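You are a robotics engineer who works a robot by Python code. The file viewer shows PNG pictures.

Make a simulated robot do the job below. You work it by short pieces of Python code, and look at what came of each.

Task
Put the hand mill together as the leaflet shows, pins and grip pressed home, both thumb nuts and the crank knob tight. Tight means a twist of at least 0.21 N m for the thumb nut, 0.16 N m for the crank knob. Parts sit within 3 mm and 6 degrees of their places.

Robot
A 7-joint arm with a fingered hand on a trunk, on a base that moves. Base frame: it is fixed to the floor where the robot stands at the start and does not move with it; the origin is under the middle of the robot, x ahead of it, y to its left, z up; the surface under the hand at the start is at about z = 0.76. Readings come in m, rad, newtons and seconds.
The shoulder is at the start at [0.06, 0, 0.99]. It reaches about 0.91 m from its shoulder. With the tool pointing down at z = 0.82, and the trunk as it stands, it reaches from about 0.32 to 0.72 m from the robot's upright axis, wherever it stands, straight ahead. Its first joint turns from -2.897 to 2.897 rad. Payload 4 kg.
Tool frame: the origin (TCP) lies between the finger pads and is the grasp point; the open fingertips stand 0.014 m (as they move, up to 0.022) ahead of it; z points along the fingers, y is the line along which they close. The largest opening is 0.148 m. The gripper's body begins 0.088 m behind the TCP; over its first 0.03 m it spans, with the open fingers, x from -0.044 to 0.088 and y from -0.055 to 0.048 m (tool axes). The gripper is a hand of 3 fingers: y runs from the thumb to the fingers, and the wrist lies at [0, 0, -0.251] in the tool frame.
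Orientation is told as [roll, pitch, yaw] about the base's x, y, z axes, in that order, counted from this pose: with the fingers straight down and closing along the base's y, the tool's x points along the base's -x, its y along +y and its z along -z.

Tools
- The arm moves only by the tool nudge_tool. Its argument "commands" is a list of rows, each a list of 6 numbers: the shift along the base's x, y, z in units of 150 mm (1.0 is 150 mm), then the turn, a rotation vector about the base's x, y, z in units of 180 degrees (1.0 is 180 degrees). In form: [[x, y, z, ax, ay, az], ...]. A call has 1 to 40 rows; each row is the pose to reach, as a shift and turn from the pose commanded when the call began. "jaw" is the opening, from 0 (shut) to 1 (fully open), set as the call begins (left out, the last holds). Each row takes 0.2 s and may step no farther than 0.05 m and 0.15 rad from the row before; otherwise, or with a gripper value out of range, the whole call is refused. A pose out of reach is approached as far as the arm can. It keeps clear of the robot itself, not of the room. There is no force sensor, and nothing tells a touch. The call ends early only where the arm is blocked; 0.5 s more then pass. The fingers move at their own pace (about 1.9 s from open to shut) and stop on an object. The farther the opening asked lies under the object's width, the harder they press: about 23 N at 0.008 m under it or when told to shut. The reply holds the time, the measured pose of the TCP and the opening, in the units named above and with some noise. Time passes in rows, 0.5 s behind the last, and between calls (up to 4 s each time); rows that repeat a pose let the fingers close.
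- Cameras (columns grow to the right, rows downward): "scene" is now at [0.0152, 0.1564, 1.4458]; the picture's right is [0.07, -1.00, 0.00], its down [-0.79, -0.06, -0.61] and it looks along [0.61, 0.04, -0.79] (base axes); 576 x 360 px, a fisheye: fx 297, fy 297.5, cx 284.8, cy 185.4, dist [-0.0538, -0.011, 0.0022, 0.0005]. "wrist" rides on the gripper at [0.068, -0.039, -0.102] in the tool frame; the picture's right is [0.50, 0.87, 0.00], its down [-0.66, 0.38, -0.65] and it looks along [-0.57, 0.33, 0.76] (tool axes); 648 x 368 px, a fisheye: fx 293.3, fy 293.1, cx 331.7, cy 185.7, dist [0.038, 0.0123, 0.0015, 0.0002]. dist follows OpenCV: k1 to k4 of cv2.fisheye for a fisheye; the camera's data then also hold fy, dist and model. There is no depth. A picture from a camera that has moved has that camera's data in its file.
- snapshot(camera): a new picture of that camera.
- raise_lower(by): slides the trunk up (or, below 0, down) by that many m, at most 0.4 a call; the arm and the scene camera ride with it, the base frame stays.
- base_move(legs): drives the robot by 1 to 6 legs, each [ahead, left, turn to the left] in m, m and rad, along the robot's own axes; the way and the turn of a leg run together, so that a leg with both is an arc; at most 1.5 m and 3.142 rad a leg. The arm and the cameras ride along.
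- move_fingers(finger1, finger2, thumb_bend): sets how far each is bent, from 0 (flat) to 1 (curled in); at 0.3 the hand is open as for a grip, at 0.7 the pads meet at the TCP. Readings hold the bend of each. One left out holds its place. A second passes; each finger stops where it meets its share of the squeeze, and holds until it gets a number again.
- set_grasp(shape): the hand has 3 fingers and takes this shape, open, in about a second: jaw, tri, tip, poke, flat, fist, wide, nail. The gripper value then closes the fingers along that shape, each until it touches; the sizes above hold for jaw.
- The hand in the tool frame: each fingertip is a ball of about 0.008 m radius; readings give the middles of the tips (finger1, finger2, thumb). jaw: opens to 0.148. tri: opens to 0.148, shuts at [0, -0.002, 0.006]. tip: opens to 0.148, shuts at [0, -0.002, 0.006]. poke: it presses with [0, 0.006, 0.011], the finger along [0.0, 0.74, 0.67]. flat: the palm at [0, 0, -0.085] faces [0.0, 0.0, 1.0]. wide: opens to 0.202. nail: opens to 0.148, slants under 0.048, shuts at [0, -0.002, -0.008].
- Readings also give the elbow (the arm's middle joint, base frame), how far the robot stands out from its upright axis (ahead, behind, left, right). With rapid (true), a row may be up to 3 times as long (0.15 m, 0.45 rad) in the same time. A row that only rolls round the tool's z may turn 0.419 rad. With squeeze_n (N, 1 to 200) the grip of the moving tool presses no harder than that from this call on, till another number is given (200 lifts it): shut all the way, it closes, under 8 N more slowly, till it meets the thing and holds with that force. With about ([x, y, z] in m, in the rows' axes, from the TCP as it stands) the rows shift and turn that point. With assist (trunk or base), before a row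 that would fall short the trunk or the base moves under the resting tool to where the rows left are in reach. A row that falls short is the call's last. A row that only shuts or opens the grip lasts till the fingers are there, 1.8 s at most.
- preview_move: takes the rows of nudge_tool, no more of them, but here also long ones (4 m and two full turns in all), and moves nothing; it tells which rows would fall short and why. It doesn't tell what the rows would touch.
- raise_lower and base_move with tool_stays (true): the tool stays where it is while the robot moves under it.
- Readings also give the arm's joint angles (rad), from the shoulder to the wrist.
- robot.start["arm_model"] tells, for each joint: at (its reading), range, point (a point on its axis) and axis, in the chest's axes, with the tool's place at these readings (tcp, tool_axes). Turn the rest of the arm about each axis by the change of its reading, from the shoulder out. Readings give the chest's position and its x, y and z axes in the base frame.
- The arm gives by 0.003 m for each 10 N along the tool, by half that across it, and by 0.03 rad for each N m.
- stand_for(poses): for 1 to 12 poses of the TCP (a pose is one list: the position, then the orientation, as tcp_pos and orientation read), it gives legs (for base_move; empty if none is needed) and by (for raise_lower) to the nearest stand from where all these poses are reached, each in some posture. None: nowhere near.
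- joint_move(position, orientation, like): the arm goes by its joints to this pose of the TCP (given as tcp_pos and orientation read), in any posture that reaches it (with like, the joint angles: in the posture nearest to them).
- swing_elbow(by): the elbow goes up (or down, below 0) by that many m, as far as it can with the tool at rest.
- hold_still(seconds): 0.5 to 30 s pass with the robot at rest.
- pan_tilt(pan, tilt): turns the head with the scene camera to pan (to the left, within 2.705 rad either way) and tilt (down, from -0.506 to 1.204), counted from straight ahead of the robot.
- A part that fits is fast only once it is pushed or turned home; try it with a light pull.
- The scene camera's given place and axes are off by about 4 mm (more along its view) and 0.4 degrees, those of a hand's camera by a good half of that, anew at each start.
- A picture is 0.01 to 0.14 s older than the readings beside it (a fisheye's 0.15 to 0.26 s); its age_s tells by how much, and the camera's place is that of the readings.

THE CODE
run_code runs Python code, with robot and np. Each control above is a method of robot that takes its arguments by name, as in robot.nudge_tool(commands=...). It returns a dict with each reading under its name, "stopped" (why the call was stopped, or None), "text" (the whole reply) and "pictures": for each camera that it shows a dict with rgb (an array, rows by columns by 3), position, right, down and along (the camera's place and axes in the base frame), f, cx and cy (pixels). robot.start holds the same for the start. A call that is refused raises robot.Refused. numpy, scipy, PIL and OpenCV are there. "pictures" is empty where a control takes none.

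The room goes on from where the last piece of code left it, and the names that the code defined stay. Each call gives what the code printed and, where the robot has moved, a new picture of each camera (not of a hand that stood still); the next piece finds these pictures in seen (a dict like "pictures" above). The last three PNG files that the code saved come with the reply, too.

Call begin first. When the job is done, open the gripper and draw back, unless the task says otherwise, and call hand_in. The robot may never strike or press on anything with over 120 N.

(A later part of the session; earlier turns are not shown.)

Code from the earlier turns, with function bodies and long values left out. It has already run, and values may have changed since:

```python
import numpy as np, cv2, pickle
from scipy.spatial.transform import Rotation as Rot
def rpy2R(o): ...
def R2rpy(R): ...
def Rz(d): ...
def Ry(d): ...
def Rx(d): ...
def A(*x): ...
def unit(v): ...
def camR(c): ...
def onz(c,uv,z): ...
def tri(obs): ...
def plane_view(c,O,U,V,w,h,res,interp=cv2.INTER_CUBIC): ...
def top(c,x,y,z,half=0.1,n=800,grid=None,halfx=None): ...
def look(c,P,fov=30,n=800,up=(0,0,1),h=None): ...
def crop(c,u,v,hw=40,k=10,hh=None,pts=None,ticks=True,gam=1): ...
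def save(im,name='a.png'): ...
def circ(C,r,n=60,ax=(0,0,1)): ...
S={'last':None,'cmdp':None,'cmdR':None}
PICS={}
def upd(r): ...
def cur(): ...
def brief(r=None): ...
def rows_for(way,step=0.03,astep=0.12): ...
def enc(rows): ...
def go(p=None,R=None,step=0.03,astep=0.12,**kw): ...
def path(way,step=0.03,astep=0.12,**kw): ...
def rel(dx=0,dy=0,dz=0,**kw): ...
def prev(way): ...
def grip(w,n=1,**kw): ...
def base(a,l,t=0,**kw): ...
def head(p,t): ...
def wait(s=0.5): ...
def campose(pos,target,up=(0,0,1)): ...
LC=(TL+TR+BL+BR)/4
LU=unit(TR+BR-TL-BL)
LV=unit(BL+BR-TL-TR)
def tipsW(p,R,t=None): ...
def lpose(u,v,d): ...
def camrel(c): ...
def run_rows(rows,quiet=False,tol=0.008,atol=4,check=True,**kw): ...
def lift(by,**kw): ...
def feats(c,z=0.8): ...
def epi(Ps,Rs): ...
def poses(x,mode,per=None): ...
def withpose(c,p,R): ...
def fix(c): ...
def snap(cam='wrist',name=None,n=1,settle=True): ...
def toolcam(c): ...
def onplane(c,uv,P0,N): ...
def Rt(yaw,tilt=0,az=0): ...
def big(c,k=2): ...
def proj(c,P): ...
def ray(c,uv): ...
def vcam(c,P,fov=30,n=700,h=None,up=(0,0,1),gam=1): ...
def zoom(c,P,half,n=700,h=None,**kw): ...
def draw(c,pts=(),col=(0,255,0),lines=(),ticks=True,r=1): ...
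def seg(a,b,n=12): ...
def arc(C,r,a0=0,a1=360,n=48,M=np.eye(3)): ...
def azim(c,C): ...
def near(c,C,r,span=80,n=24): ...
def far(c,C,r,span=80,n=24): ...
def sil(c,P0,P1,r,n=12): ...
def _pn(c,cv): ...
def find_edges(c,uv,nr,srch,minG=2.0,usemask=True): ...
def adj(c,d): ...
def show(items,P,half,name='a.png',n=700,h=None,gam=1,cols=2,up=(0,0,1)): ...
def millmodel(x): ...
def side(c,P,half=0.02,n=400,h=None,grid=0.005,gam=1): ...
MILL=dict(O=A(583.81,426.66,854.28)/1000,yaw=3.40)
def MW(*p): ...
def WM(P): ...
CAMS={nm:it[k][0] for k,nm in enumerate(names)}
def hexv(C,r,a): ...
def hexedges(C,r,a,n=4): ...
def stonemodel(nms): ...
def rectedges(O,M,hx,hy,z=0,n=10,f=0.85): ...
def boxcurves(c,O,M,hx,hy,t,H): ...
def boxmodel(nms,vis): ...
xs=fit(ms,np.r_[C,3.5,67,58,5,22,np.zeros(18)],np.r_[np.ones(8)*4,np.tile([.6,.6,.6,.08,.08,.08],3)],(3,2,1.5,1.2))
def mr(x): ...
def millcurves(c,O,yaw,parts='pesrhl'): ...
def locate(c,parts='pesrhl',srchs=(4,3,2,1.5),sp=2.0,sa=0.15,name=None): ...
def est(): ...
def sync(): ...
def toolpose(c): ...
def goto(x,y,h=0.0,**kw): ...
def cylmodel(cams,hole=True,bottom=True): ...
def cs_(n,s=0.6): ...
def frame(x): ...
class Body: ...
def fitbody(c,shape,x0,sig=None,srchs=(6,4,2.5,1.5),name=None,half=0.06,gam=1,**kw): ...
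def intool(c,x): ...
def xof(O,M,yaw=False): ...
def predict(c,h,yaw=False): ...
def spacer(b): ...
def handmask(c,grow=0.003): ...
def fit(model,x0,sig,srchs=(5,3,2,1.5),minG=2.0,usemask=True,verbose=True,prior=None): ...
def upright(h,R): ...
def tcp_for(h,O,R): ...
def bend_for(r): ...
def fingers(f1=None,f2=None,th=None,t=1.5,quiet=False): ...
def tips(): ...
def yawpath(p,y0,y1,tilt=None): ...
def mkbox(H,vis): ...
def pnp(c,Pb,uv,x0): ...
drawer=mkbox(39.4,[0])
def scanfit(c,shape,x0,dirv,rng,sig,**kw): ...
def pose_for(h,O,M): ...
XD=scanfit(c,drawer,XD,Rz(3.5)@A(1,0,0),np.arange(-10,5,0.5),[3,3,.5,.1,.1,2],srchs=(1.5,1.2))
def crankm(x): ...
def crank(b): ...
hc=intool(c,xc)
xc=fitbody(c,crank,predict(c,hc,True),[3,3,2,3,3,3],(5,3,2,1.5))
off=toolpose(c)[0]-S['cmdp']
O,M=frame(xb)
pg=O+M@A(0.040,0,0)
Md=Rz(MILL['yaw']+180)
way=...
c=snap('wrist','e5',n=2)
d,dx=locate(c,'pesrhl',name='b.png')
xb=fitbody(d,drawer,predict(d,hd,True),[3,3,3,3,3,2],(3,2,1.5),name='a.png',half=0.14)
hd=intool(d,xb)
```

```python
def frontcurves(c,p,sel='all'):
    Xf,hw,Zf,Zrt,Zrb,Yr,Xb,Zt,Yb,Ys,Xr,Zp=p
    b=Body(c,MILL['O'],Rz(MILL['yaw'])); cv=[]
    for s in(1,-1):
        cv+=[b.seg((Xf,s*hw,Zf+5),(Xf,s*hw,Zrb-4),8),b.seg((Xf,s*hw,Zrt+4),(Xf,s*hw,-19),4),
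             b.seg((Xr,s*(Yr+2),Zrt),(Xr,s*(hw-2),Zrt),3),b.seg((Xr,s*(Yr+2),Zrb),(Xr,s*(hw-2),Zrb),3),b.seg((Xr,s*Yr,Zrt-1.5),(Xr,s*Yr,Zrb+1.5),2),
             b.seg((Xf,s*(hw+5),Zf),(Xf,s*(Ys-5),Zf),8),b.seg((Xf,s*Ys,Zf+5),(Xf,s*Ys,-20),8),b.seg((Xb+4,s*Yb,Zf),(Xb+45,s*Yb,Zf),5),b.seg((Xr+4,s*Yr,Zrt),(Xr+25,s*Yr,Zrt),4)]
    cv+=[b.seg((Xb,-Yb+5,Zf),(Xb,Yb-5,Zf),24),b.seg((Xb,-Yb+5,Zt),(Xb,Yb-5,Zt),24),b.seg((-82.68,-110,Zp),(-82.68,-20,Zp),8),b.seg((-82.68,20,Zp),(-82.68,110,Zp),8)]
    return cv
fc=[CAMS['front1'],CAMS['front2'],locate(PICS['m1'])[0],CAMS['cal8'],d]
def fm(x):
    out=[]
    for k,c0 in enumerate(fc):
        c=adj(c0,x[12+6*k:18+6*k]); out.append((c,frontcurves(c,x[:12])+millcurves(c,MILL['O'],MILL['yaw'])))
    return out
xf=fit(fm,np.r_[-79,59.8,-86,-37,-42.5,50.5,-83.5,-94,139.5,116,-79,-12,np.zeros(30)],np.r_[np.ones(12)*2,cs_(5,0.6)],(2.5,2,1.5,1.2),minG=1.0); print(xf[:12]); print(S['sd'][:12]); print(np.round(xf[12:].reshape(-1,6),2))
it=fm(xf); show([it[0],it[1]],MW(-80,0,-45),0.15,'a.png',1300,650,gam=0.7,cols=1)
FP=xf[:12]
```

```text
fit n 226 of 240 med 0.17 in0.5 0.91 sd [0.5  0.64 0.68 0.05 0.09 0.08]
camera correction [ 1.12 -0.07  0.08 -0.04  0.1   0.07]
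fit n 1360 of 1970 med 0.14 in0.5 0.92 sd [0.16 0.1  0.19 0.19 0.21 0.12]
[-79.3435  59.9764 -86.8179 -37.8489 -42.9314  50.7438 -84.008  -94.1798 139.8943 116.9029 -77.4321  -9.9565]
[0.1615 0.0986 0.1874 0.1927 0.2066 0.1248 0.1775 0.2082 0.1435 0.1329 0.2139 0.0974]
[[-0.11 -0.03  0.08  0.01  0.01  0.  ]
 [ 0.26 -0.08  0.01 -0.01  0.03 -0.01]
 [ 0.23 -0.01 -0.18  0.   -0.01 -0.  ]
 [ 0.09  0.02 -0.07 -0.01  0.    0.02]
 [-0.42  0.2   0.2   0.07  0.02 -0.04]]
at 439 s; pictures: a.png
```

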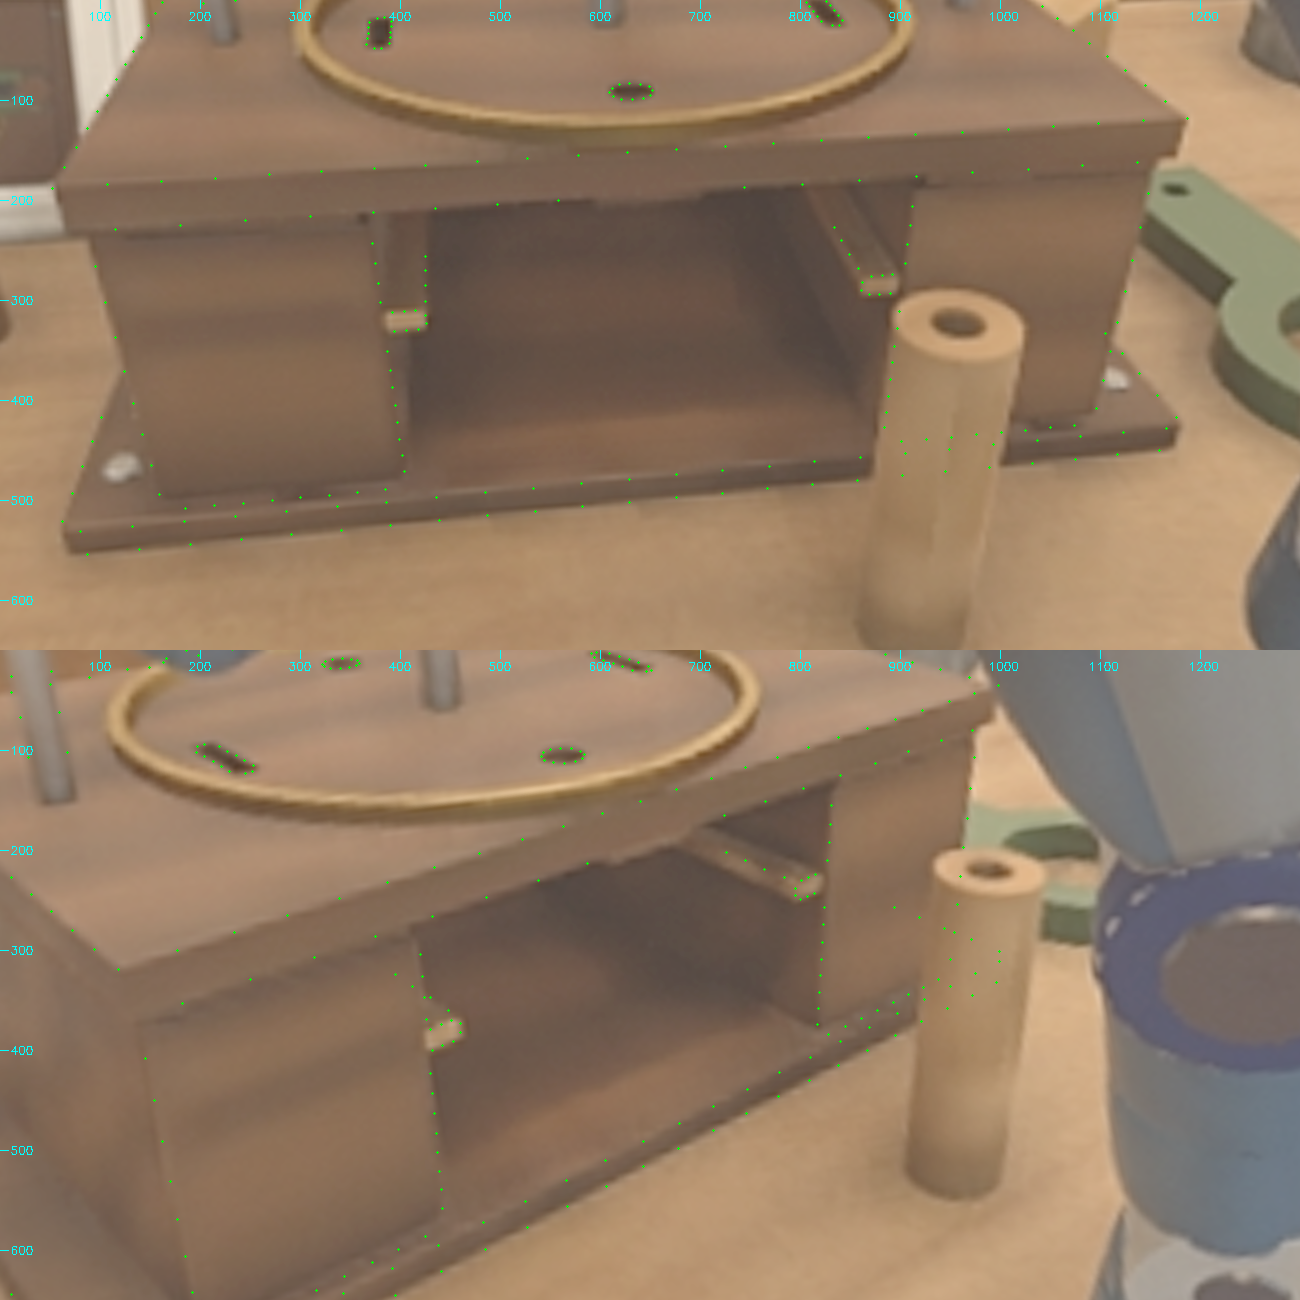

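```python
def locate2(c,curves,srchs=(3,2,1.5),sp=1.5,sa=0.12,minG=1.2,verbose=True):
    m=lambda x:(lambda d:[(d,curves(d))])(adj(c,x))
    x=fit(m,np.zeros(6),[sp,sp,sp,sa,sa,sa*1.5],srchs,minG=minG,verbose=verbose)
    if verbose: print('camera correction',np.round(x,2))
    return m(x)[0][0]
frontc=lambda d: frontcurves(d,FP)+millcurves(d,MILL['O'],MILL['yaw'])
def correct(x,O,M,axisonly=False,gain=1.0,**kw):
    "move the hand so that the held part (now at x) comes to O, M"
    O1,M1=frame(x)
    if axisonly:
        z=M1[:,2]; ax=np.cross(z,M[:,2]); s=np.linalg.norm(ax); D=Rot.from_rotvec(gain*ax/max(s,1e-12)*np.arcsin(min(s,1))).as_matrix()
    else: D=Rot.from_rotvec(gain*Rot.from_matrix(M@M1.T).as_rotvec()).as_matrix()
    p=S['cmdp']+(np.array(O)-O1)+(D-np.eye(3))@(S['cmdp']-O1)
    return go(p,D@S['cmdR'],**kw)
def meas_box(shape,h,name=None):
    c=snap('wrist','last',n=2); d=locate2(c,frontc)
    x=fitbody(d,shape,predict(d,h,True),[2,2,2,1.5,1.5,1.5],(2.5,1.5,1.2)); h=intool(d,x); print('in mill',WM(x[:3]/1000),'yaw',(x[5]-MILL['yaw'])%360-180)
    if name:
        v=zoom(d,MW(-100,0,-45),0.12,1100,800,gam=0.8); save(draw(v,shape(Body(d,*frame(x)))+frontc(d)),name)
    return x,h
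xb,hd=meas_box(drawer,hd)
for i in range(2):
    correct(xb,MW(-157,0,-44.8),Md,step=0.005); xb,hd=meas_box(drawer,hd,'a.png')
```

```text
fit n 135 of 394 med 0.15 in0.5 0.85 sd [0.14 0.33 0.18 0.05 0.04 0.07]
camera correction [ 0.14  0.25  0.7   0.08 -0.02 -0.05]
fit n 58 of 90 med 0.20 in0.5 0.91 sd [0.08 0.14 0.39 0.33 0.1  0.08]
body [ 419.31  419.12  820.05   -0.03    0.07 -176.48]
in mill [-164.6548    2.2328  -34.2317] yaw 0.12346470652946095
at [0.388  0.416  0.8014] err mm [1.4 0.9 1.5] rot err [-0.  -0.2 -0.2] w 0.1278 q [ 0.6   0.52  0.15  1.88 -0.09  0.75 -0.45]
fit n 122 of 394 med 0.20 in0.5 0.82 sd [0.13 0.31 0.17 0.05 0.04 0.07]
camera correction [ 0.65 -0.5   0.11  0.08 -0.03  0.  ]
fit n 58 of 90 med 0.16 in0.5 0.90 sd [0.08 0.14 0.41 0.35 0.1  0.08]
body [ 427.5   416.21  809.82   -0.16   -0.36 -176.73]
in mill [-156.6524   -1.1655  -44.4569] yaw -0.13148878136789222
at [0.3879 0.418  0.8013] err mm [1.8 1.8 1.5] rot err [-0.1  0.   0.2] w 0.1278 q [ 0.59  0.52  0.15  1.87 -0.09  0.76 -0.45]
fit n 126 of 394 med 0.17 in0.5 0.87 sd [0.13 0.3  0.16 0.05 0.04 0.06]
camera correction [-0.17 -0.28 -0.04  0.08 -0.04  0.07]
fit n 59 of 90 med 0.20 in0.5 0.93 sd [0.07 0.14 0.39 0.33 0.1  0.07]
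body [ 426.38  417.76  809.05    0.11    0.31 -176.32]
in mill [-157.6852    0.4521  -45.2279] yaw 0.2809824218350627
at 442 s; pictures: scene, wrist, a.png
```

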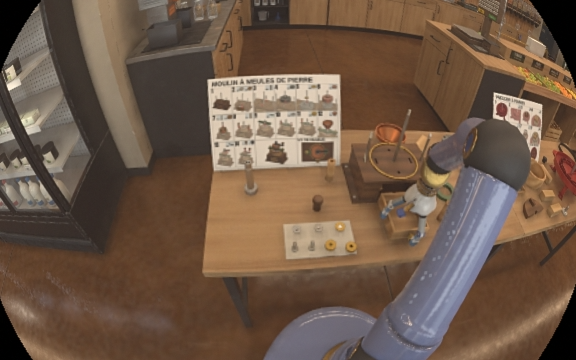

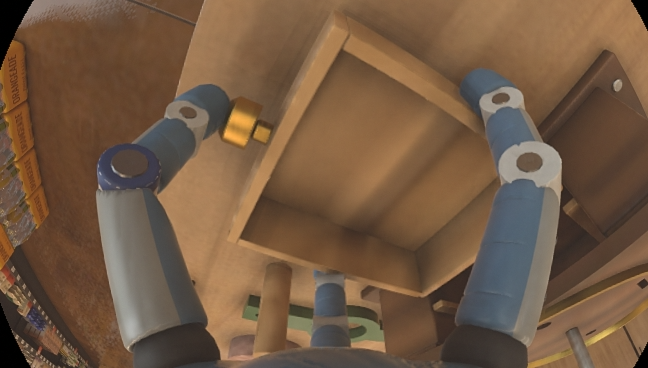

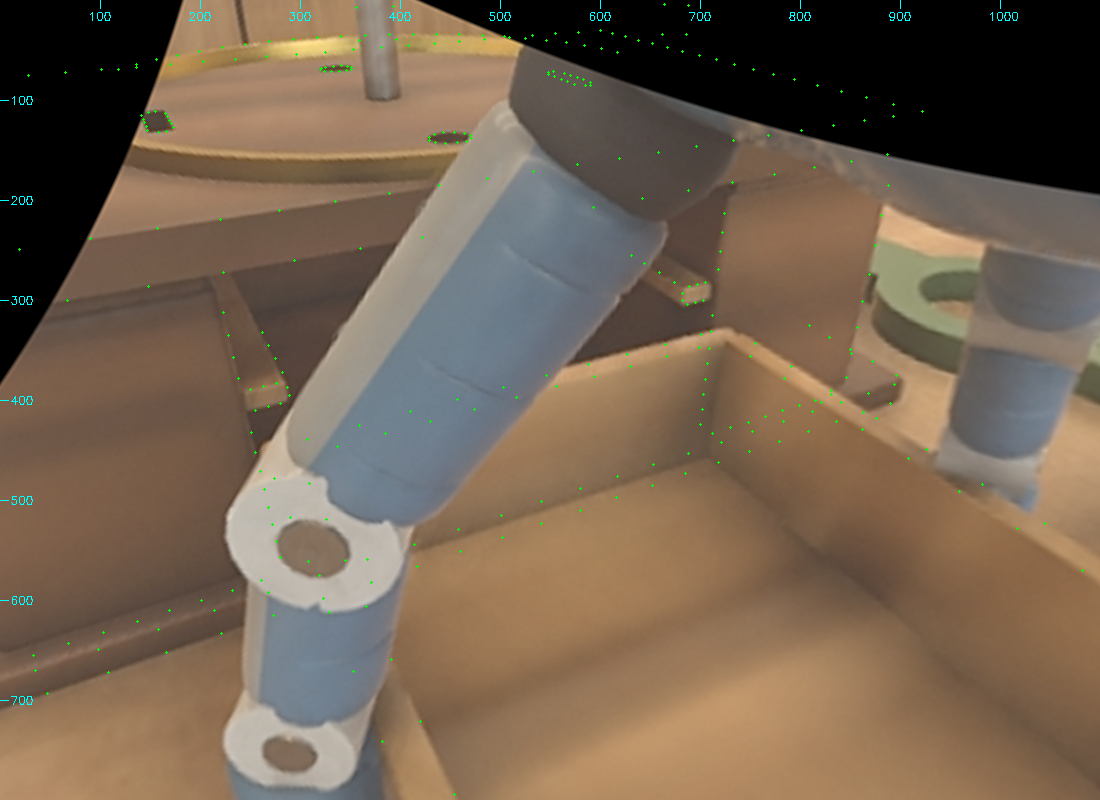

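```python
ex=Rz(MILL['yaw'])@A(1,0,0); ey=Rz(MILL['yaw'])@A(0,1,0)
for X in [-141,-120,-101]:
    h0=hd[0].copy()
    correct(xb,MW(X,0,-45),Md,gain=0.5,step=0.004); xb,hd=meas_box(drawer,hd,'a.png'); tips(); print('shift',(hd[0]-h0)*1000)
    if np.linalg.norm(hd[0]-h0)>0.002 or abs(WM(xb[:3]/1000)[0]-X)>3: break
```

```text
at [0.4044 0.4174 0.7991] err mm [ 1.6  0.5 -0.8] rot err [-0.2  0.   0.2] w 0.128 q [ 0.57  0.56  0.15  1.82 -0.09  0.78 -0.43]
fit n 122 of 394 med 0.14 in0.5 0.88 sd [0.12 0.26 0.15 0.05 0.04 0.06]
camera correction [ 0.18  0.51  0.45  0.04  0.05 -0.07]
fit n 59 of 90 med 0.21 in0.5 0.92 sd [0.08 0.15 0.41 0.35 0.1  0.08]
body [ 443.08  418.48  808.1     0.      0.05 -176.79]
in mill [-140.9711    0.1778  -46.1831] yaw -0.19306317990179878
bend [0.35, 0.34, 0.39] r [72.9 75.2 58.1] z [7.5 7.1 7.6] w 0.128
shift [-0.3169  0.2004 -0.1098]
at [0.4247 0.4182 0.8004] err mm [ 0.9  0.3 -0.7] rot err [-0.3 -0.1 -0. ] w 0.128 q [ 0.54  0.6   0.14  1.74 -0.1   0.82 -0.4 ]
fit n 109 of 394 med 0.19 in0.5 0.90 sd [0.1  0.32 0.13 0.06 0.04 0.08]
camera correction [ 0.42  0.3   1.11  0.06  0.02 -0.01]
fit n 57 of 90 med 0.16 in0.5 0.95 sd [0.08 0.16 0.41 0.35 0.09 0.08]
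body [ 464.05  420.19  810.43    0.94    0.38 -176.52]
in mill [-119.9319    0.6442  -43.8546] yaw 0.08442531823391164
bend [0.35, 0.34, 0.39] r [72.9 75.2 58.1] z [7.5 7.1 7.6] w 0.128
shift [ 0.7896  0.1219 -1.2078]
at [0.4434 0.4199 0.8001] err mm [0.7 1.6 0.3] rot err [0.2 0.  0.1] w 0.128 q [ 0.52  0.64  0.14  1.67 -0.1   0.84 -0.39]
fit n 103 of 394 med 0.17 in0.5 0.91 sd [0.09 0.26 0.11 0.05 0.03 0.07]
camera correction [1.15 0.69 0.18 0.03 0.03 0.01]
fit n 57 of 90 med 0.15 in0.5 0.93 sd [0.08 0.16 0.4  0.34 0.1  0.08]
body [ 482.95  421.08  810.05    1.2    -0.11 -176.5 ]
in mill [-101.0168    0.4106  -44.2286] yaw 0.09940936651204879
bend [0.35, 0.34, 0.39] r [72.9 75.2 58.1] z [7.5 7.1 7.6] w 0.128
shift [ 0.0828  0.0081 -0.4236]
at 447 s; pictures: scene, wrist, a.png
```

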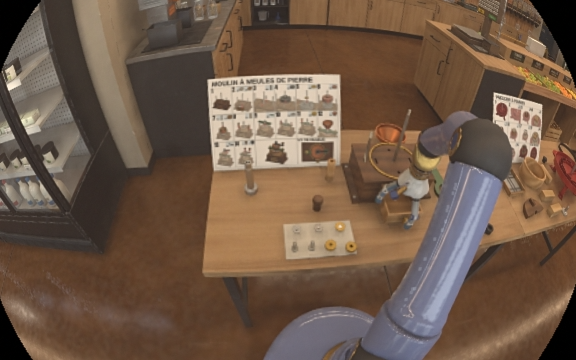

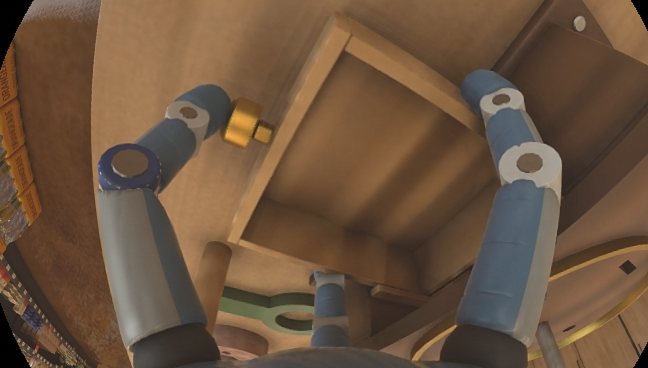

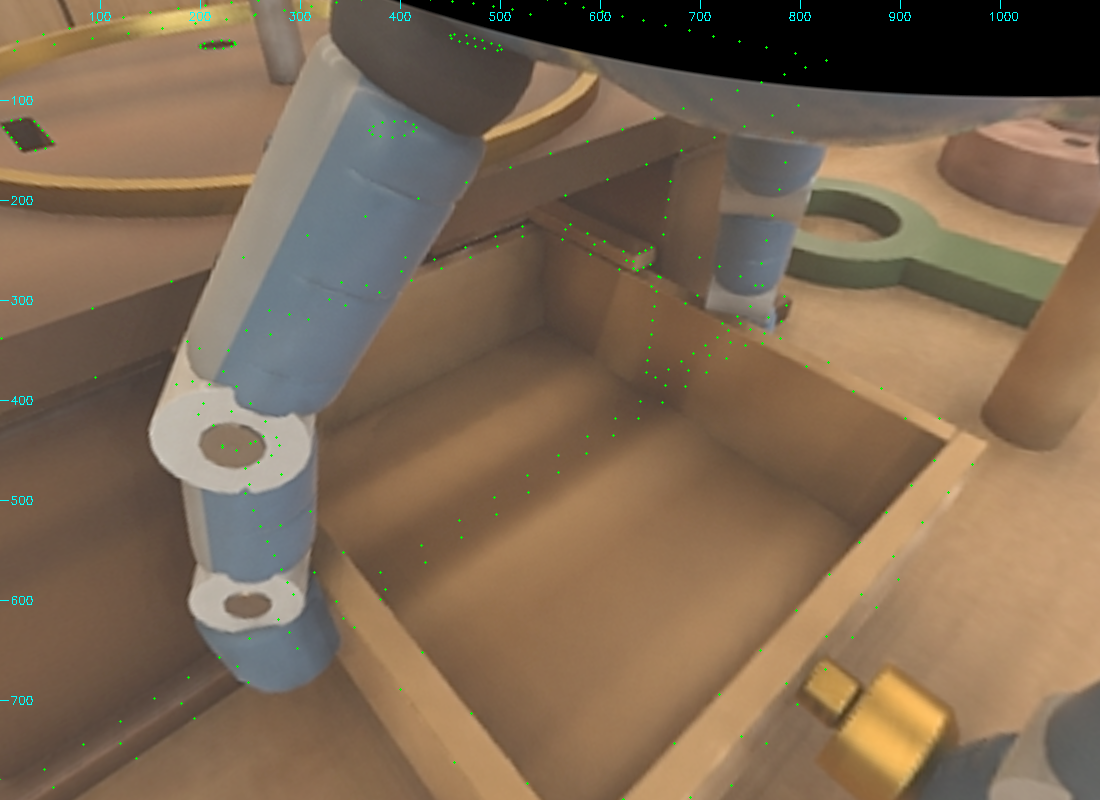

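```python
rel(dz=-0.0015); grip(0.148); wait(1); tips()
path([(S['cmdp']-ex*0.006,None),(S['cmdp']-ex*0.006+A(0,0,0.07),None)],step=0.012)
path([(MW(-290,0,10),Rt(-26.6)),(MW(-295,0,-62),None)],step=0.02)
c=snap('wrist','e6',n=2); d=locate2(c,frontc)
xb=fitbody(d,drawer,np.r_[MW(-101,0,-47)*1000,0,-3,-176.6],[3,2,2,1.5,3,1.5],(3,2,1.5),name='a.png',half=0.12); print(WM(xb[:3]/1000)); print(WM(tipsW(*toolpose(d))))
```

```text
at [0.443  0.4181 0.8   ] err mm [ 0.3 -0.2  1.7] rot err [ 0.1 -0.2  0.1] w 0.128 q [ 0.52  0.64  0.14  1.67 -0.1   0.84 -0.39]
at [0.4431 0.4182 0.7989] err mm [ 0.4 -0.1  0.6] rot err [-0.1 -0.2 -0.1] w 0.1471 q [ 0.52  0.64  0.14  1.67 -0.1   0.84 -0.39]
bend [0.3, 0.3, 0.3] r [80.7 82.6 82.4] z [6.3 6.2 5.8] w 0.1472
at [0.4366 0.4201 0.8692] err mm [-0.1  2.2  0.9] rot err [-0.1 -0.2 -0.1] w 0.1472 q [ 0.53  0.51  0.15  1.64 -0.08  0.99 -0.4 ]
at [0.2925 0.4095 0.794 ] err mm [3.2 0.3 1.7] rot err [ 0.3  0.2 -0.3] w 0.1472 q [ 0.89  0.38  0.32  2.18 -0.2   0.61 -1.53]
fit n 57 of 394 med 0.18 in0.5 0.86 sd [0.71 0.81 0.64 0.07 0.11 0.13]
camera correction [-0.02 -0.2   0.99 -0.01 -0.03 -0.05]
fit n 40 of 90 med 0.08 in0.5 1.00 sd [0.35 0.14 0.25 0.2  0.28 0.29]
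body [ 482.46  420.48  808.78    0.37   -2.44 -176.68]
[-101.5421   -0.158   -45.5   ]
[[-331.3777   71.045   -66.7284]
 [-209.2895    0.903   -67.1937]
 [-333.4066  -70.4418  -66.837 ]]
at 456 s; pictures: scene, wrist, a.png
```

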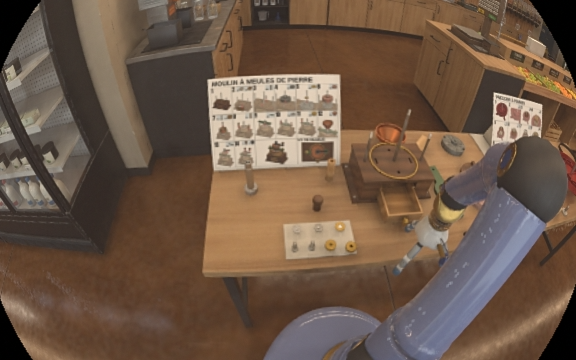

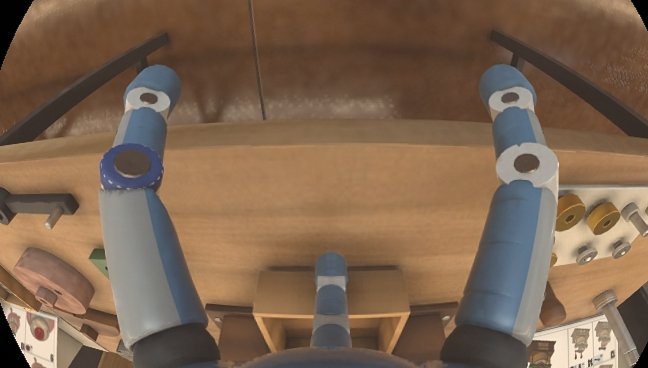

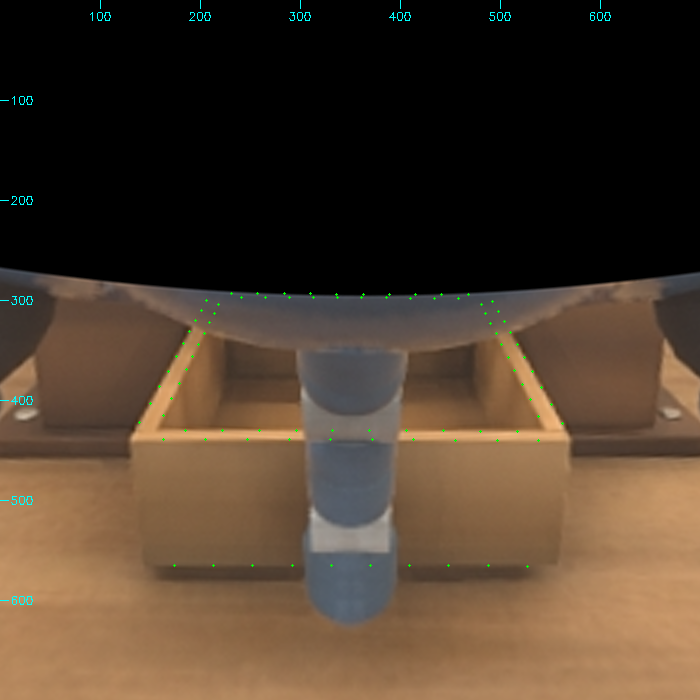

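```python
def dfront(b): return [b.seg((68.5,-52,0),(68.5,52,0),16),b.seg((68.5,-52,-39.4),(68.5,52,-39.4),16),b.seg((63,-48,0),(63,48,0),12)]+[b.seg((68.5,s*58.5,-4),(68.5,s*58.5,-35),6) for s in(1,-1)]
def pushmeas(shape,Z,name='a.png'):
    c=snap('wrist','last',n=2); d=locate2(c,frontc); T=WM(tipsW(*toolpose(d))); print('tip',T[1]); tips()
    x=fitbody(d,shape,np.r_[MW(T[1][0]+29.5+68.5,0,Z)*1000,0,0,-176.6],[4,2,.7,.5,.5,1.],(3,2,1.5)); print('front X',WM(frame(x)[0]+frame(x)[1]@A(.0685,0,0)))
    v=zoom(d,MW(-85,0,-45),0.1,1100,700,gam=0.8); save(draw(v,shape(Body(d,*frame(x)))+frontc(d)),name); return x
go(S['cmdp']+ex*0.082+A(0,0,0.001),step=0.006)
xb=pushmeas(dfront,-47)
```

```text
at [0.3724 0.4149 0.793 ] err mm [ 1.2  0.9 -0.3] rot err [ 0.2  0.2 -0.2] w 0.1473 q [ 0.74  0.52  0.31  1.94 -0.23  0.72 -1.4 ]
fit n 77 of 394 med 0.29 in0.5 0.77 sd [0.43 0.6  0.46 0.08 0.11 0.13]
camera correction [ 1.24 -0.15  0.85  0.03 -0.03 -0.04]
tip [-128.0128    1.3528  -67.4826]
bend [0.3, 0.3, 0.3] r [80.7 82.6 82.4] z [6.3 6.2 5.8] w 0.1473
fit n 43 of 56 med 0.15 in0.5 0.86 sd [0.32 0.4  0.4  0.27 0.3  0.53]
body [ 553.55  424.3   808.77   -0.09    0.18 -177.  ]
front X [-98.842   -0.0863 -45.2925]
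at 459 s; pictures: scene, wrist, a.png
```

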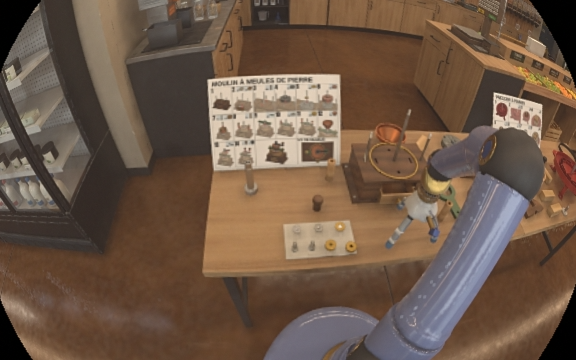

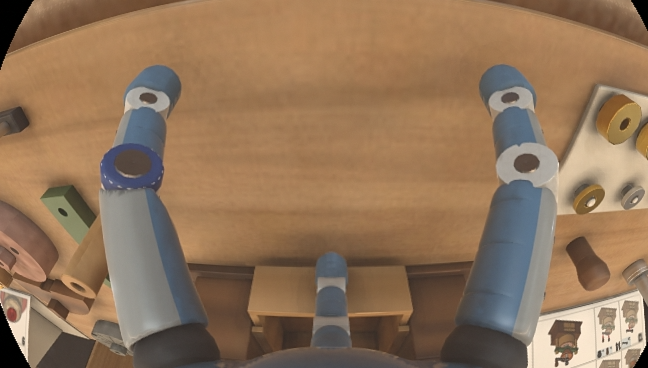

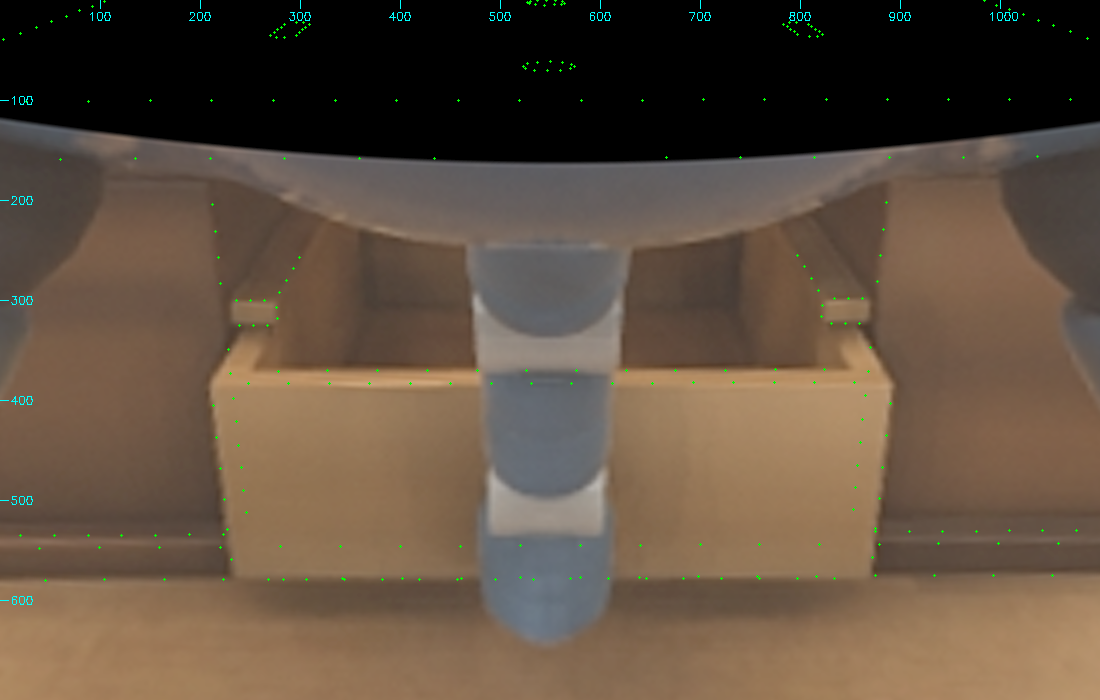

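```python
for s in [0.015,0.004,0.003]:
    go(S['cmdp']+ex*s,step=0.003); xb=pushmeas(dfront,-46)
```

```text
at [0.388  0.4165 0.7928] err mm [ 1.8  1.6 -0.5] rot err [ 0.1  0.1 -0.2] w 0.1477 q [ 0.72  0.55  0.31  1.88 -0.23  0.74 -1.39]
fit n 92 of 394 med 0.20 in0.5 0.80 sd [0.3  0.55 0.41 0.08 0.11 0.12]
camera correction [ 0.75  0.2   0.5   0.05 -0.03  0.05]
tip [-113.4922    1.6577  -67.2384]
bend [0.3, 0.3, 0.3] r [80.7 82.6 82.4] z [6.3 6.2 5.8] w 0.1477
fit n 43 of 56 med 0.15 in0.5 0.93 sd [0.32 0.39 0.39 0.27 0.29 0.52]
body [ 568.34  425.23  809.25    0.08    0.07 -177.08]
front X [-84.0287   0.0657 -44.9531]
at [0.3911 0.4156 0.7933] err mm [0.9 0.4 0. ] rot err [ 0.1  0.1 -0.2] w 0.1477 q [ 0.71  0.56  0.31  1.87 -0.23  0.75 -1.38]
fit n 91 of 394 med 0.20 in0.5 0.73 sd [0.34 0.55 0.4  0.08 0.11 0.12]
camera correction [ 0.3   0.07  0.47 -0.   -0.03 -0.06]
tip [-109.7476    0.903   -66.5876]
bend [0.3, 0.3, 0.3] r [80.7 82.8 82.4] z [6.3 6.  5.8] w 0.1475
fit n 43 of 56 med 0.11 in0.5 0.98 sd [0.31 0.39 0.39 0.26 0.29 0.51]
body [ 571.21  425.06  809.08    0.25    0.2  -176.82]
front X [-81.168   -0.5816 -44.9823]
at [0.3946 0.4154 0.7942] err mm [1.5 0.1 0.9] rot err [ 0.1  0.1 -0.3] w 0.1475 q [ 0.7   0.56  0.31  1.86 -0.23  0.76 -1.38]
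fit n 93 of 394 med 0.16 in0.5 0.89 sd [0.31 0.52 0.38 0.08 0.11 0.12]
camera correction [ 0.99  0.25 -0.84  0.   -0.    0.03]
tip [-105.9727    0.8993  -67.3455]
bend [0.3, 0.3, 0.3] r [80.7 82.8 82.4] z [6.3 6.  5.8] w 0.1476
fit n 43 of 56 med 0.09 in0.5 1.00 sd [0.31 0.38 0.38 0.26 0.28 0.5 ]
body [ 575.93  425.55  808.8     0.15    0.1  -176.86]
front X [-76.4315  -0.3327 -45.3665]
at 464 s; pictures: scene, wrist, a.png
```

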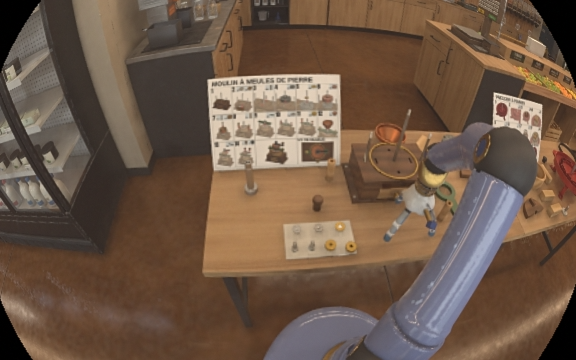

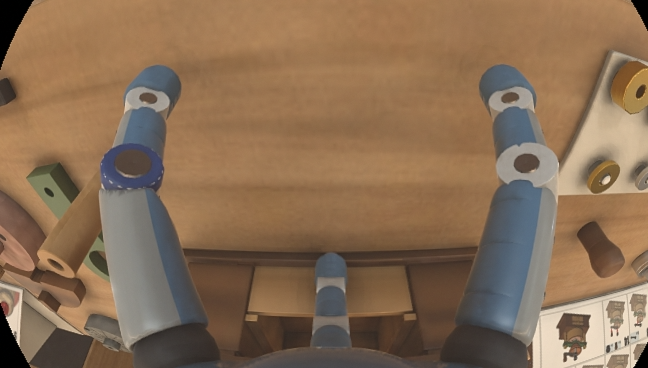

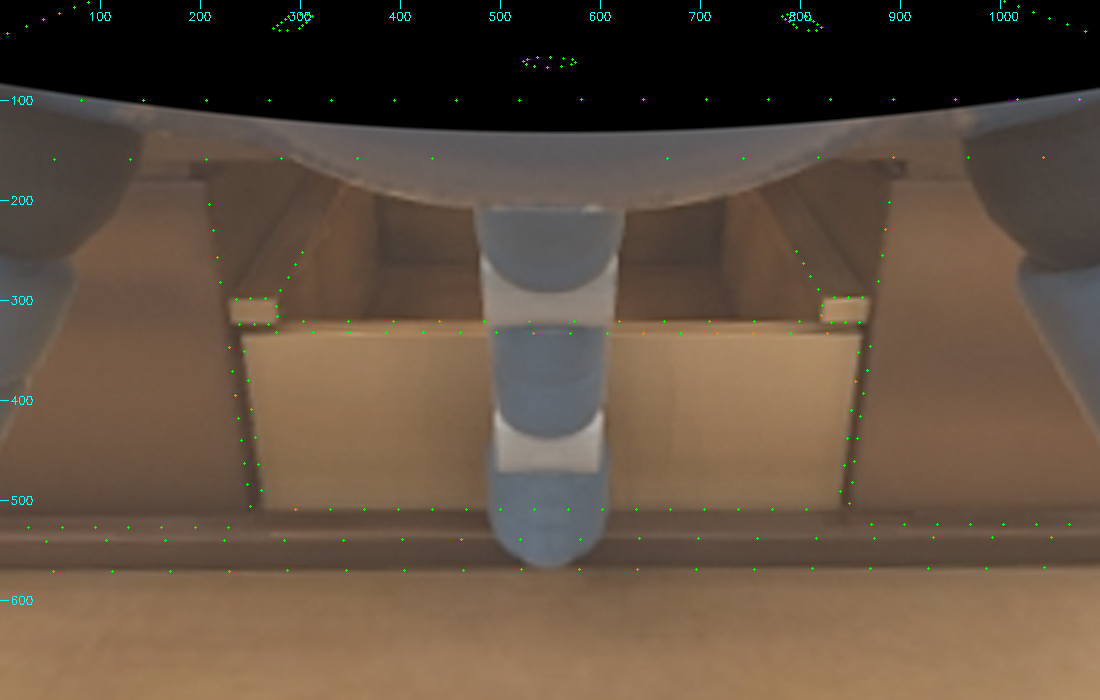

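```python
c=PICS['L4']
v=vcam(c,LC+0.14*LU+0.095*LV,36,1200,900)
# homography from the base plate's corners in the leaflet's top view
save(draw(v),'a.png'); VL=v
```

```text
at 464 s; pictures: a.png
```

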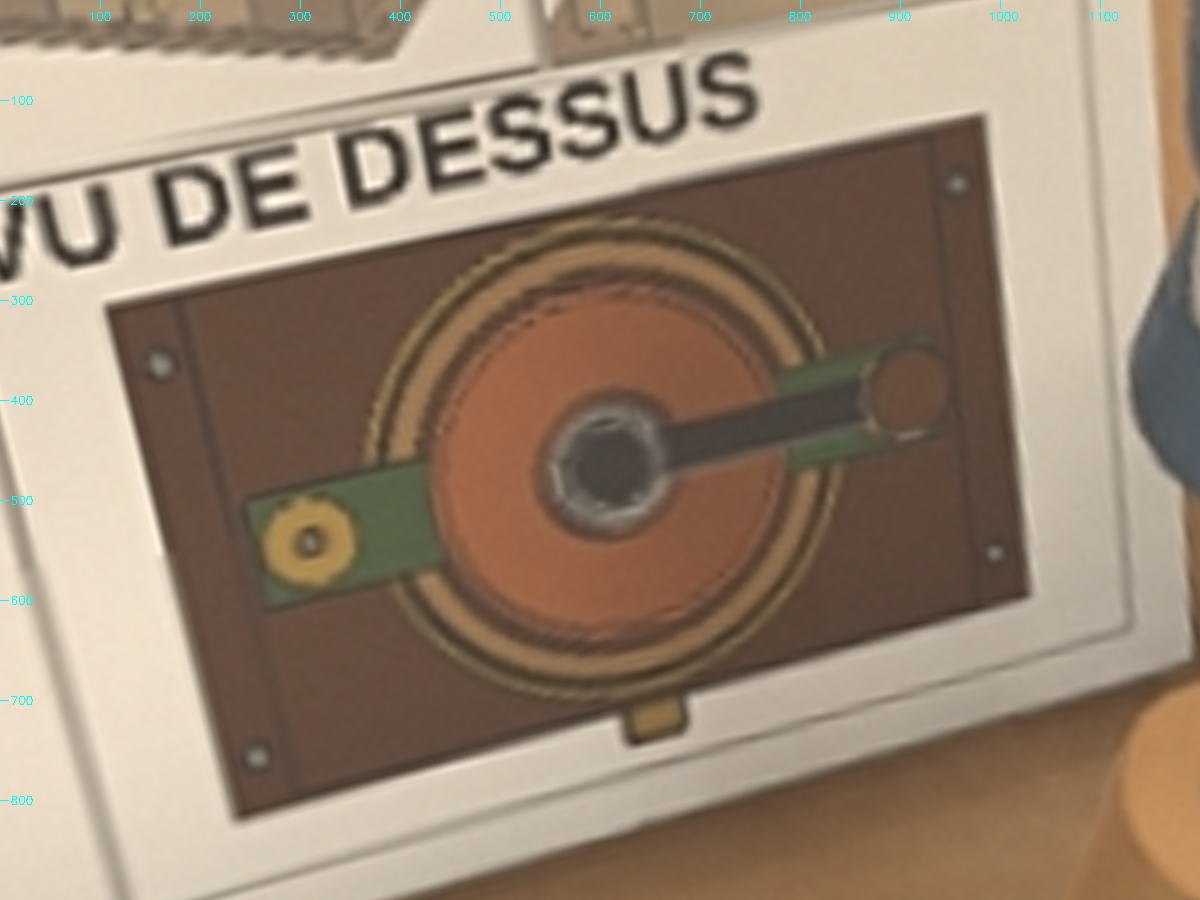

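```python
H=cv2.getPerspectiveTransform(np.float32([(106,306),(986,115),(1030,596),(236,822)]),np.float32([(84,139.9),(84,-139.9),(-84,-139.9),(-84,139.9)]))
print(cv2.perspectiveTransform(np.float32([[(630,747),(688,731),(659,739),(310,542),(607,465),(906,391),(176,300),(930,138),(430,480)]]),H)[0])
c=PICS['e3']; xb_=fitbody(c,drawer,[389.83,884.61,798.01,-0.24,0.24,-175.21],[3,3,.5,.5,.5,2],(1.5,1.2)); O,M=frame(xb_)
im=plane_view(c,O+M@A(0.08,0,-0.0197),M[:,0],-M[:,1],800,600,0.00006).copy()
for X in range(60,104,2): u=int(400+(X-80)/0.06); cv2.line(im,(u,295),(u,305),(0,255,255),1); cv2.putText(im,str(X),(u-8,325),0,0.38,(0,255,255),1)
save(im)
```

```text
[[ -97.1508   10.4444]
 [ -97.4344  -10.1602]
 [ -97.292     0.1819]
 [   0.0665   98.3408]
 [   0.748     2.2894]
 [   0.3033 -102.0072]
 [  81.3983  120.4688]
 [  80.6148 -119.7224]
 [  10.0735   58.5101]]
fit n 58 of 90 med 0.16 in0.5 0.91 sd [0.06 0.13 0.29 0.24 0.1  0.08]
body [ 389.84  884.71  797.89   -0.42    0.23 -175.21]
at 464 s; pictures: a.png
```

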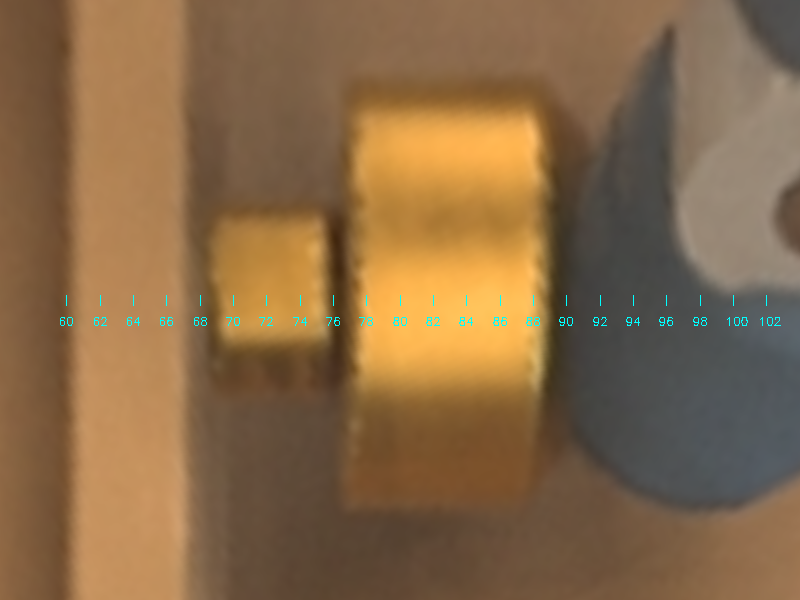

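```python
for s in [0.002,0.002]:
    go(S['cmdp']+ex*s,step=0.002); xb=pushmeas(dfront,-45.5)
```

```text
at [0.396  0.4163 0.7936] err mm [0.9 0.8 0.3] rot err [ 0.1  0.1 -0.3] w 0.1475 q [ 0.7   0.57  0.31  1.85 -0.24  0.76 -1.38]
fit n 92 of 394 med 0.18 in0.5 0.85 sd [0.31 0.52 0.38 0.08 0.11 0.12]
camera correction [ 1.7  -0.24  0.22  0.02  0.01 -0.04]
tip [-104.645     0.4577  -67.4041]
bend [0.3, 0.3, 0.3] r [80.7 82.2 82.4] z [6.3 5.9 5.8] w 0.1473
fit n 43 of 56 med 0.10 in0.5 0.98 sd [0.31 0.39 0.38 0.26 0.28 0.51]
body [ 577.13  425.46  809.05   -0.     -0.09 -176.96]
front X [-75.2356  -0.3635 -45.3345]
at [0.3976 0.4168 0.7935] err mm [0.5 1.2 0.2] rot err [ 0.2  0.1 -0.3] w 0.1473 q [ 0.7   0.57  0.31  1.85 -0.24  0.76 -1.37]
fit n 93 of 394 med 0.21 in0.5 0.77 sd [0.31 0.52 0.4  0.08 0.11 0.12]
camera correction [ 1.07  0.36 -0.28 -0.   -0.    0.03]
tip [-105.1845    0.9322  -68.1724]
bend [0.3, 0.31, 0.3] r [80.7 80.5 82.4] z [6.3 6.6 5.8] w 0.1476
fit n 43 of 56 med 0.09 in0.5 1.00 sd [0.3  0.38 0.38 0.26 0.28 0.51]
body [ 577.04  425.6   808.94    0.1     0.06 -176.83]
front X [-75.3201  -0.3841 -45.2773]
at 466 s; pictures: scene, wrist, a.png
```

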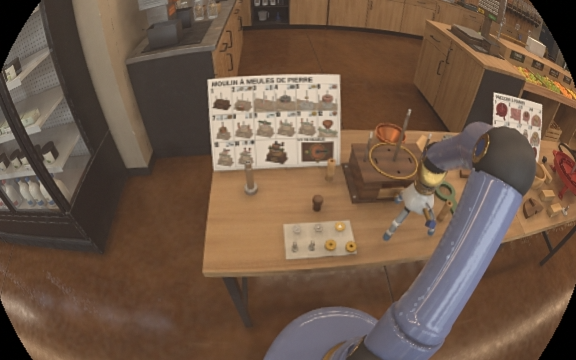

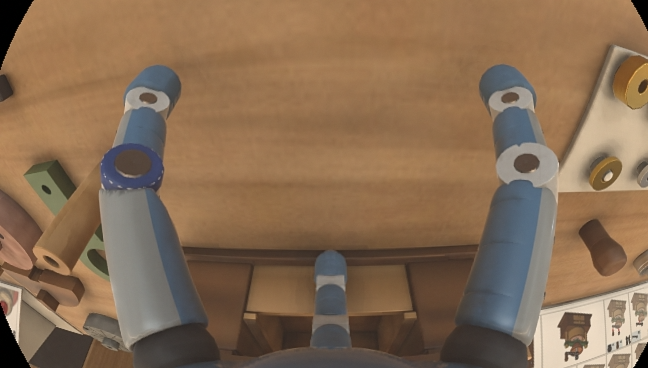

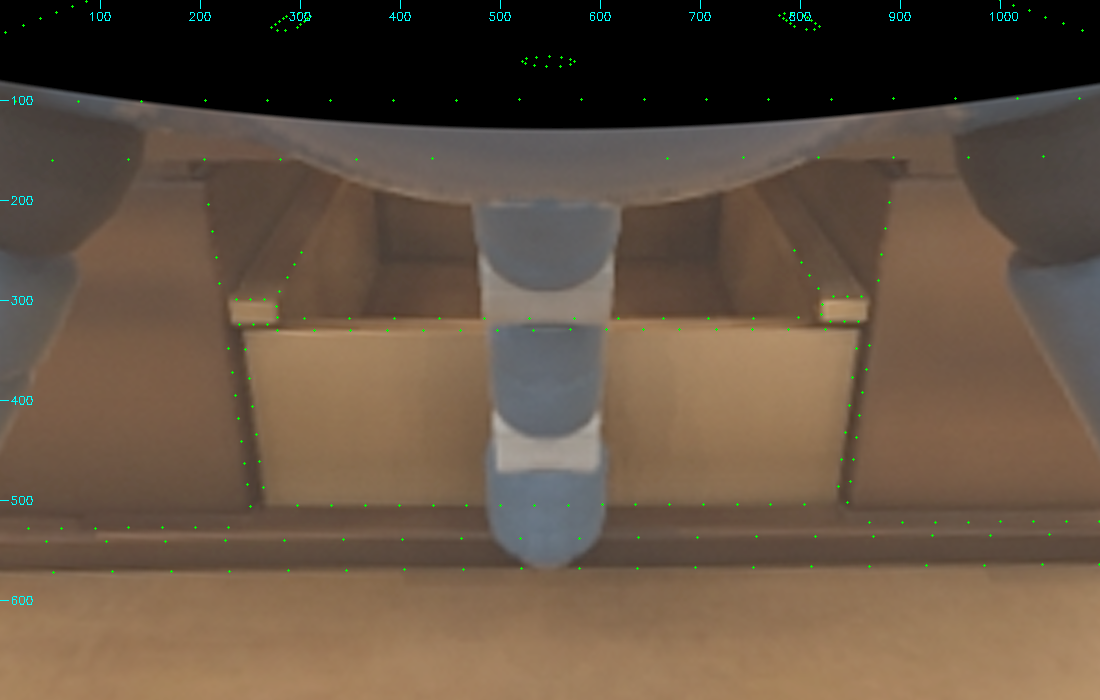

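```python
path([(S['cmdp']-ex*0.03,None),(A(0.35,0.42,0.95),None),(A(0.38,0.58,1.0),Rt(-40))],step=0.02)
goto(0.0,-0.15)
sieve=mkbox(21.5,[1]); XS=np.r_[xs[:3],0,0,xs[3]]
O,M=frame(XS); pg=O+M@A(-0.010,0,0)
path([(A(0.52,-0.17,0.95),Rt(-85.7)),(A(pg[0],pg[1],0.85),None)])
c=snap('wrist','f1',n=2); xb=fitbody(c,sieve,XS,[3,3,.5,.1,.1,2],(2,1.5,1.2),name='a.png',half=0.15); off=toolpose(c)[0]-S['cmdp']; print(off); tips()
```

```text
at [0.3819 0.5812 0.9996] err mm [ 1.9  1.2 -0.4] rot err [-0.2 -0.1 -0.1] w 0.1475 q [ 0.54  0.12  0.49  1.8  -0.06  1.24 -0.91]
t 475.1 tcp [0.4478, -0.1825, 1.0001] rpy [ -0.1  -0.1 -40. ] w 0.1475 bend [0.3, 0.3, 0.3] q [ 0.54  0.12  0.49  1.8  -0.06  1.24 -0.91] stop None
[-0.0037, -0.1467, -0.003]
at [ 0.5675 -0.1744  0.8496] err mm [-1.3 -0.6 -0.4] rot err [-0.1  0.2 -0.1] w 0.1475 q [ 0.27  0.62  0.32  1.55 -0.22  1.01  0.04]
fit n 77 of 90 med 0.13 in0.5 0.90 sd [0.08 0.06 0.13 0.08 0.09 0.09]
body [ 578.46 -172.46  780.83    0.     -0.01    4.38]
[-0.0015 -0.0002 -0.001 ]
bend [0.3, 0.3, 0.3] r [80.7 81.6 82.4] z [6.3 6.6 5.8] w 0.1475
at 479 s; pictures: scene, wrist, a.png
```

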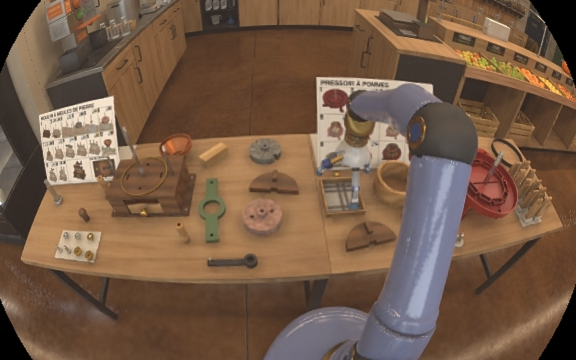

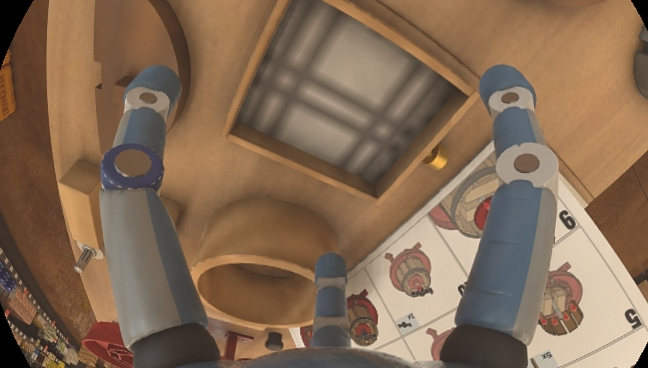

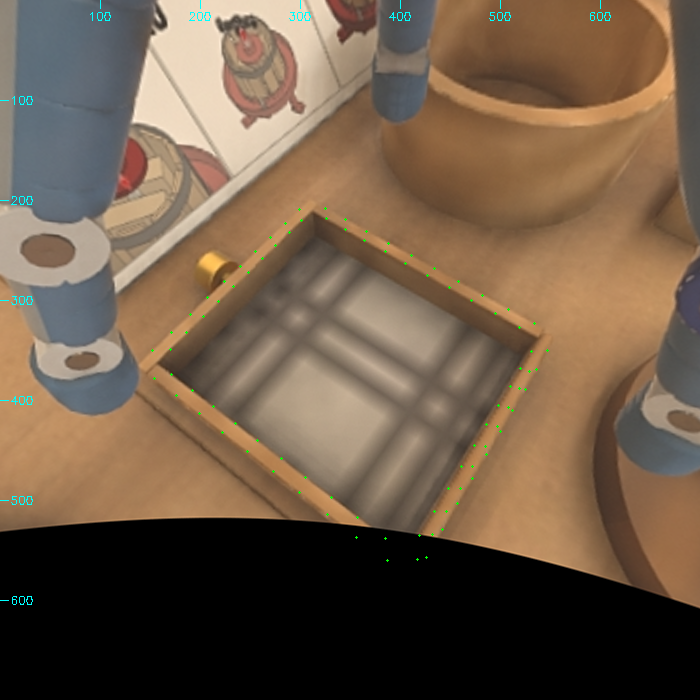

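```python
E=onz(c,np.array([(172,5),(186,45),(191,80),(185,110)]),0.76); print(E)
O,M=frame(xb); pg=O+M@A(-0.008,0,0); pg[2]=0.7785
print('thumb outer x',pg[0]-0.091)
assert E[:,0].max()<pg[0]-0.094
go(pg-off,step=0.01)
c=snap('wrist','f2'); xb=fitbody(c,sieve,xb,[3,3,.5,.1,.1,2],(2,1.5,1.2)); print(intool(c,xb)[0]*1000)
grip(0.114,squeeze_n=20); wait(2); tips()
c=snap('wrist','f3'); xb=scanfit(c,sieve,xb,Rz(4.3)@A(1,0,0),np.arange(-8,10,0.5),[3,3,.5,.5,.5,2],srchs=(2,1.5,1.2)); hs=intool(c,xb); print(hs[0]*1000)
rel(dz=0.02,step=0.006)
c=snap('wrist','f4'); xb=fitbody(c,sieve,predict(c,hs,True),[3,3,3,3,3,2],(3,2,1.5),name='a.png',half=0.12); hs=intool(c,xb); print(hs[0]*1000); tips()
```

```text
[[ 0.4442 -0.1748  0.76  ]
 [ 0.4641 -0.1959  0.76  ]
 [ 0.477  -0.2185  0.76  ]
 [ 0.4808 -0.2445  0.76  ]]
thumb outer x 0.4794788807669723
Traceback (most recent call last):
  File "code70", line 4, in <module>
    assert E[:,0].max()<pg[0]-0.094
           ^^^^^^^^^^^^^^^^^^^^^^^^
AssertionError
at 479 s; pictures: none, as the robot has not moved
```

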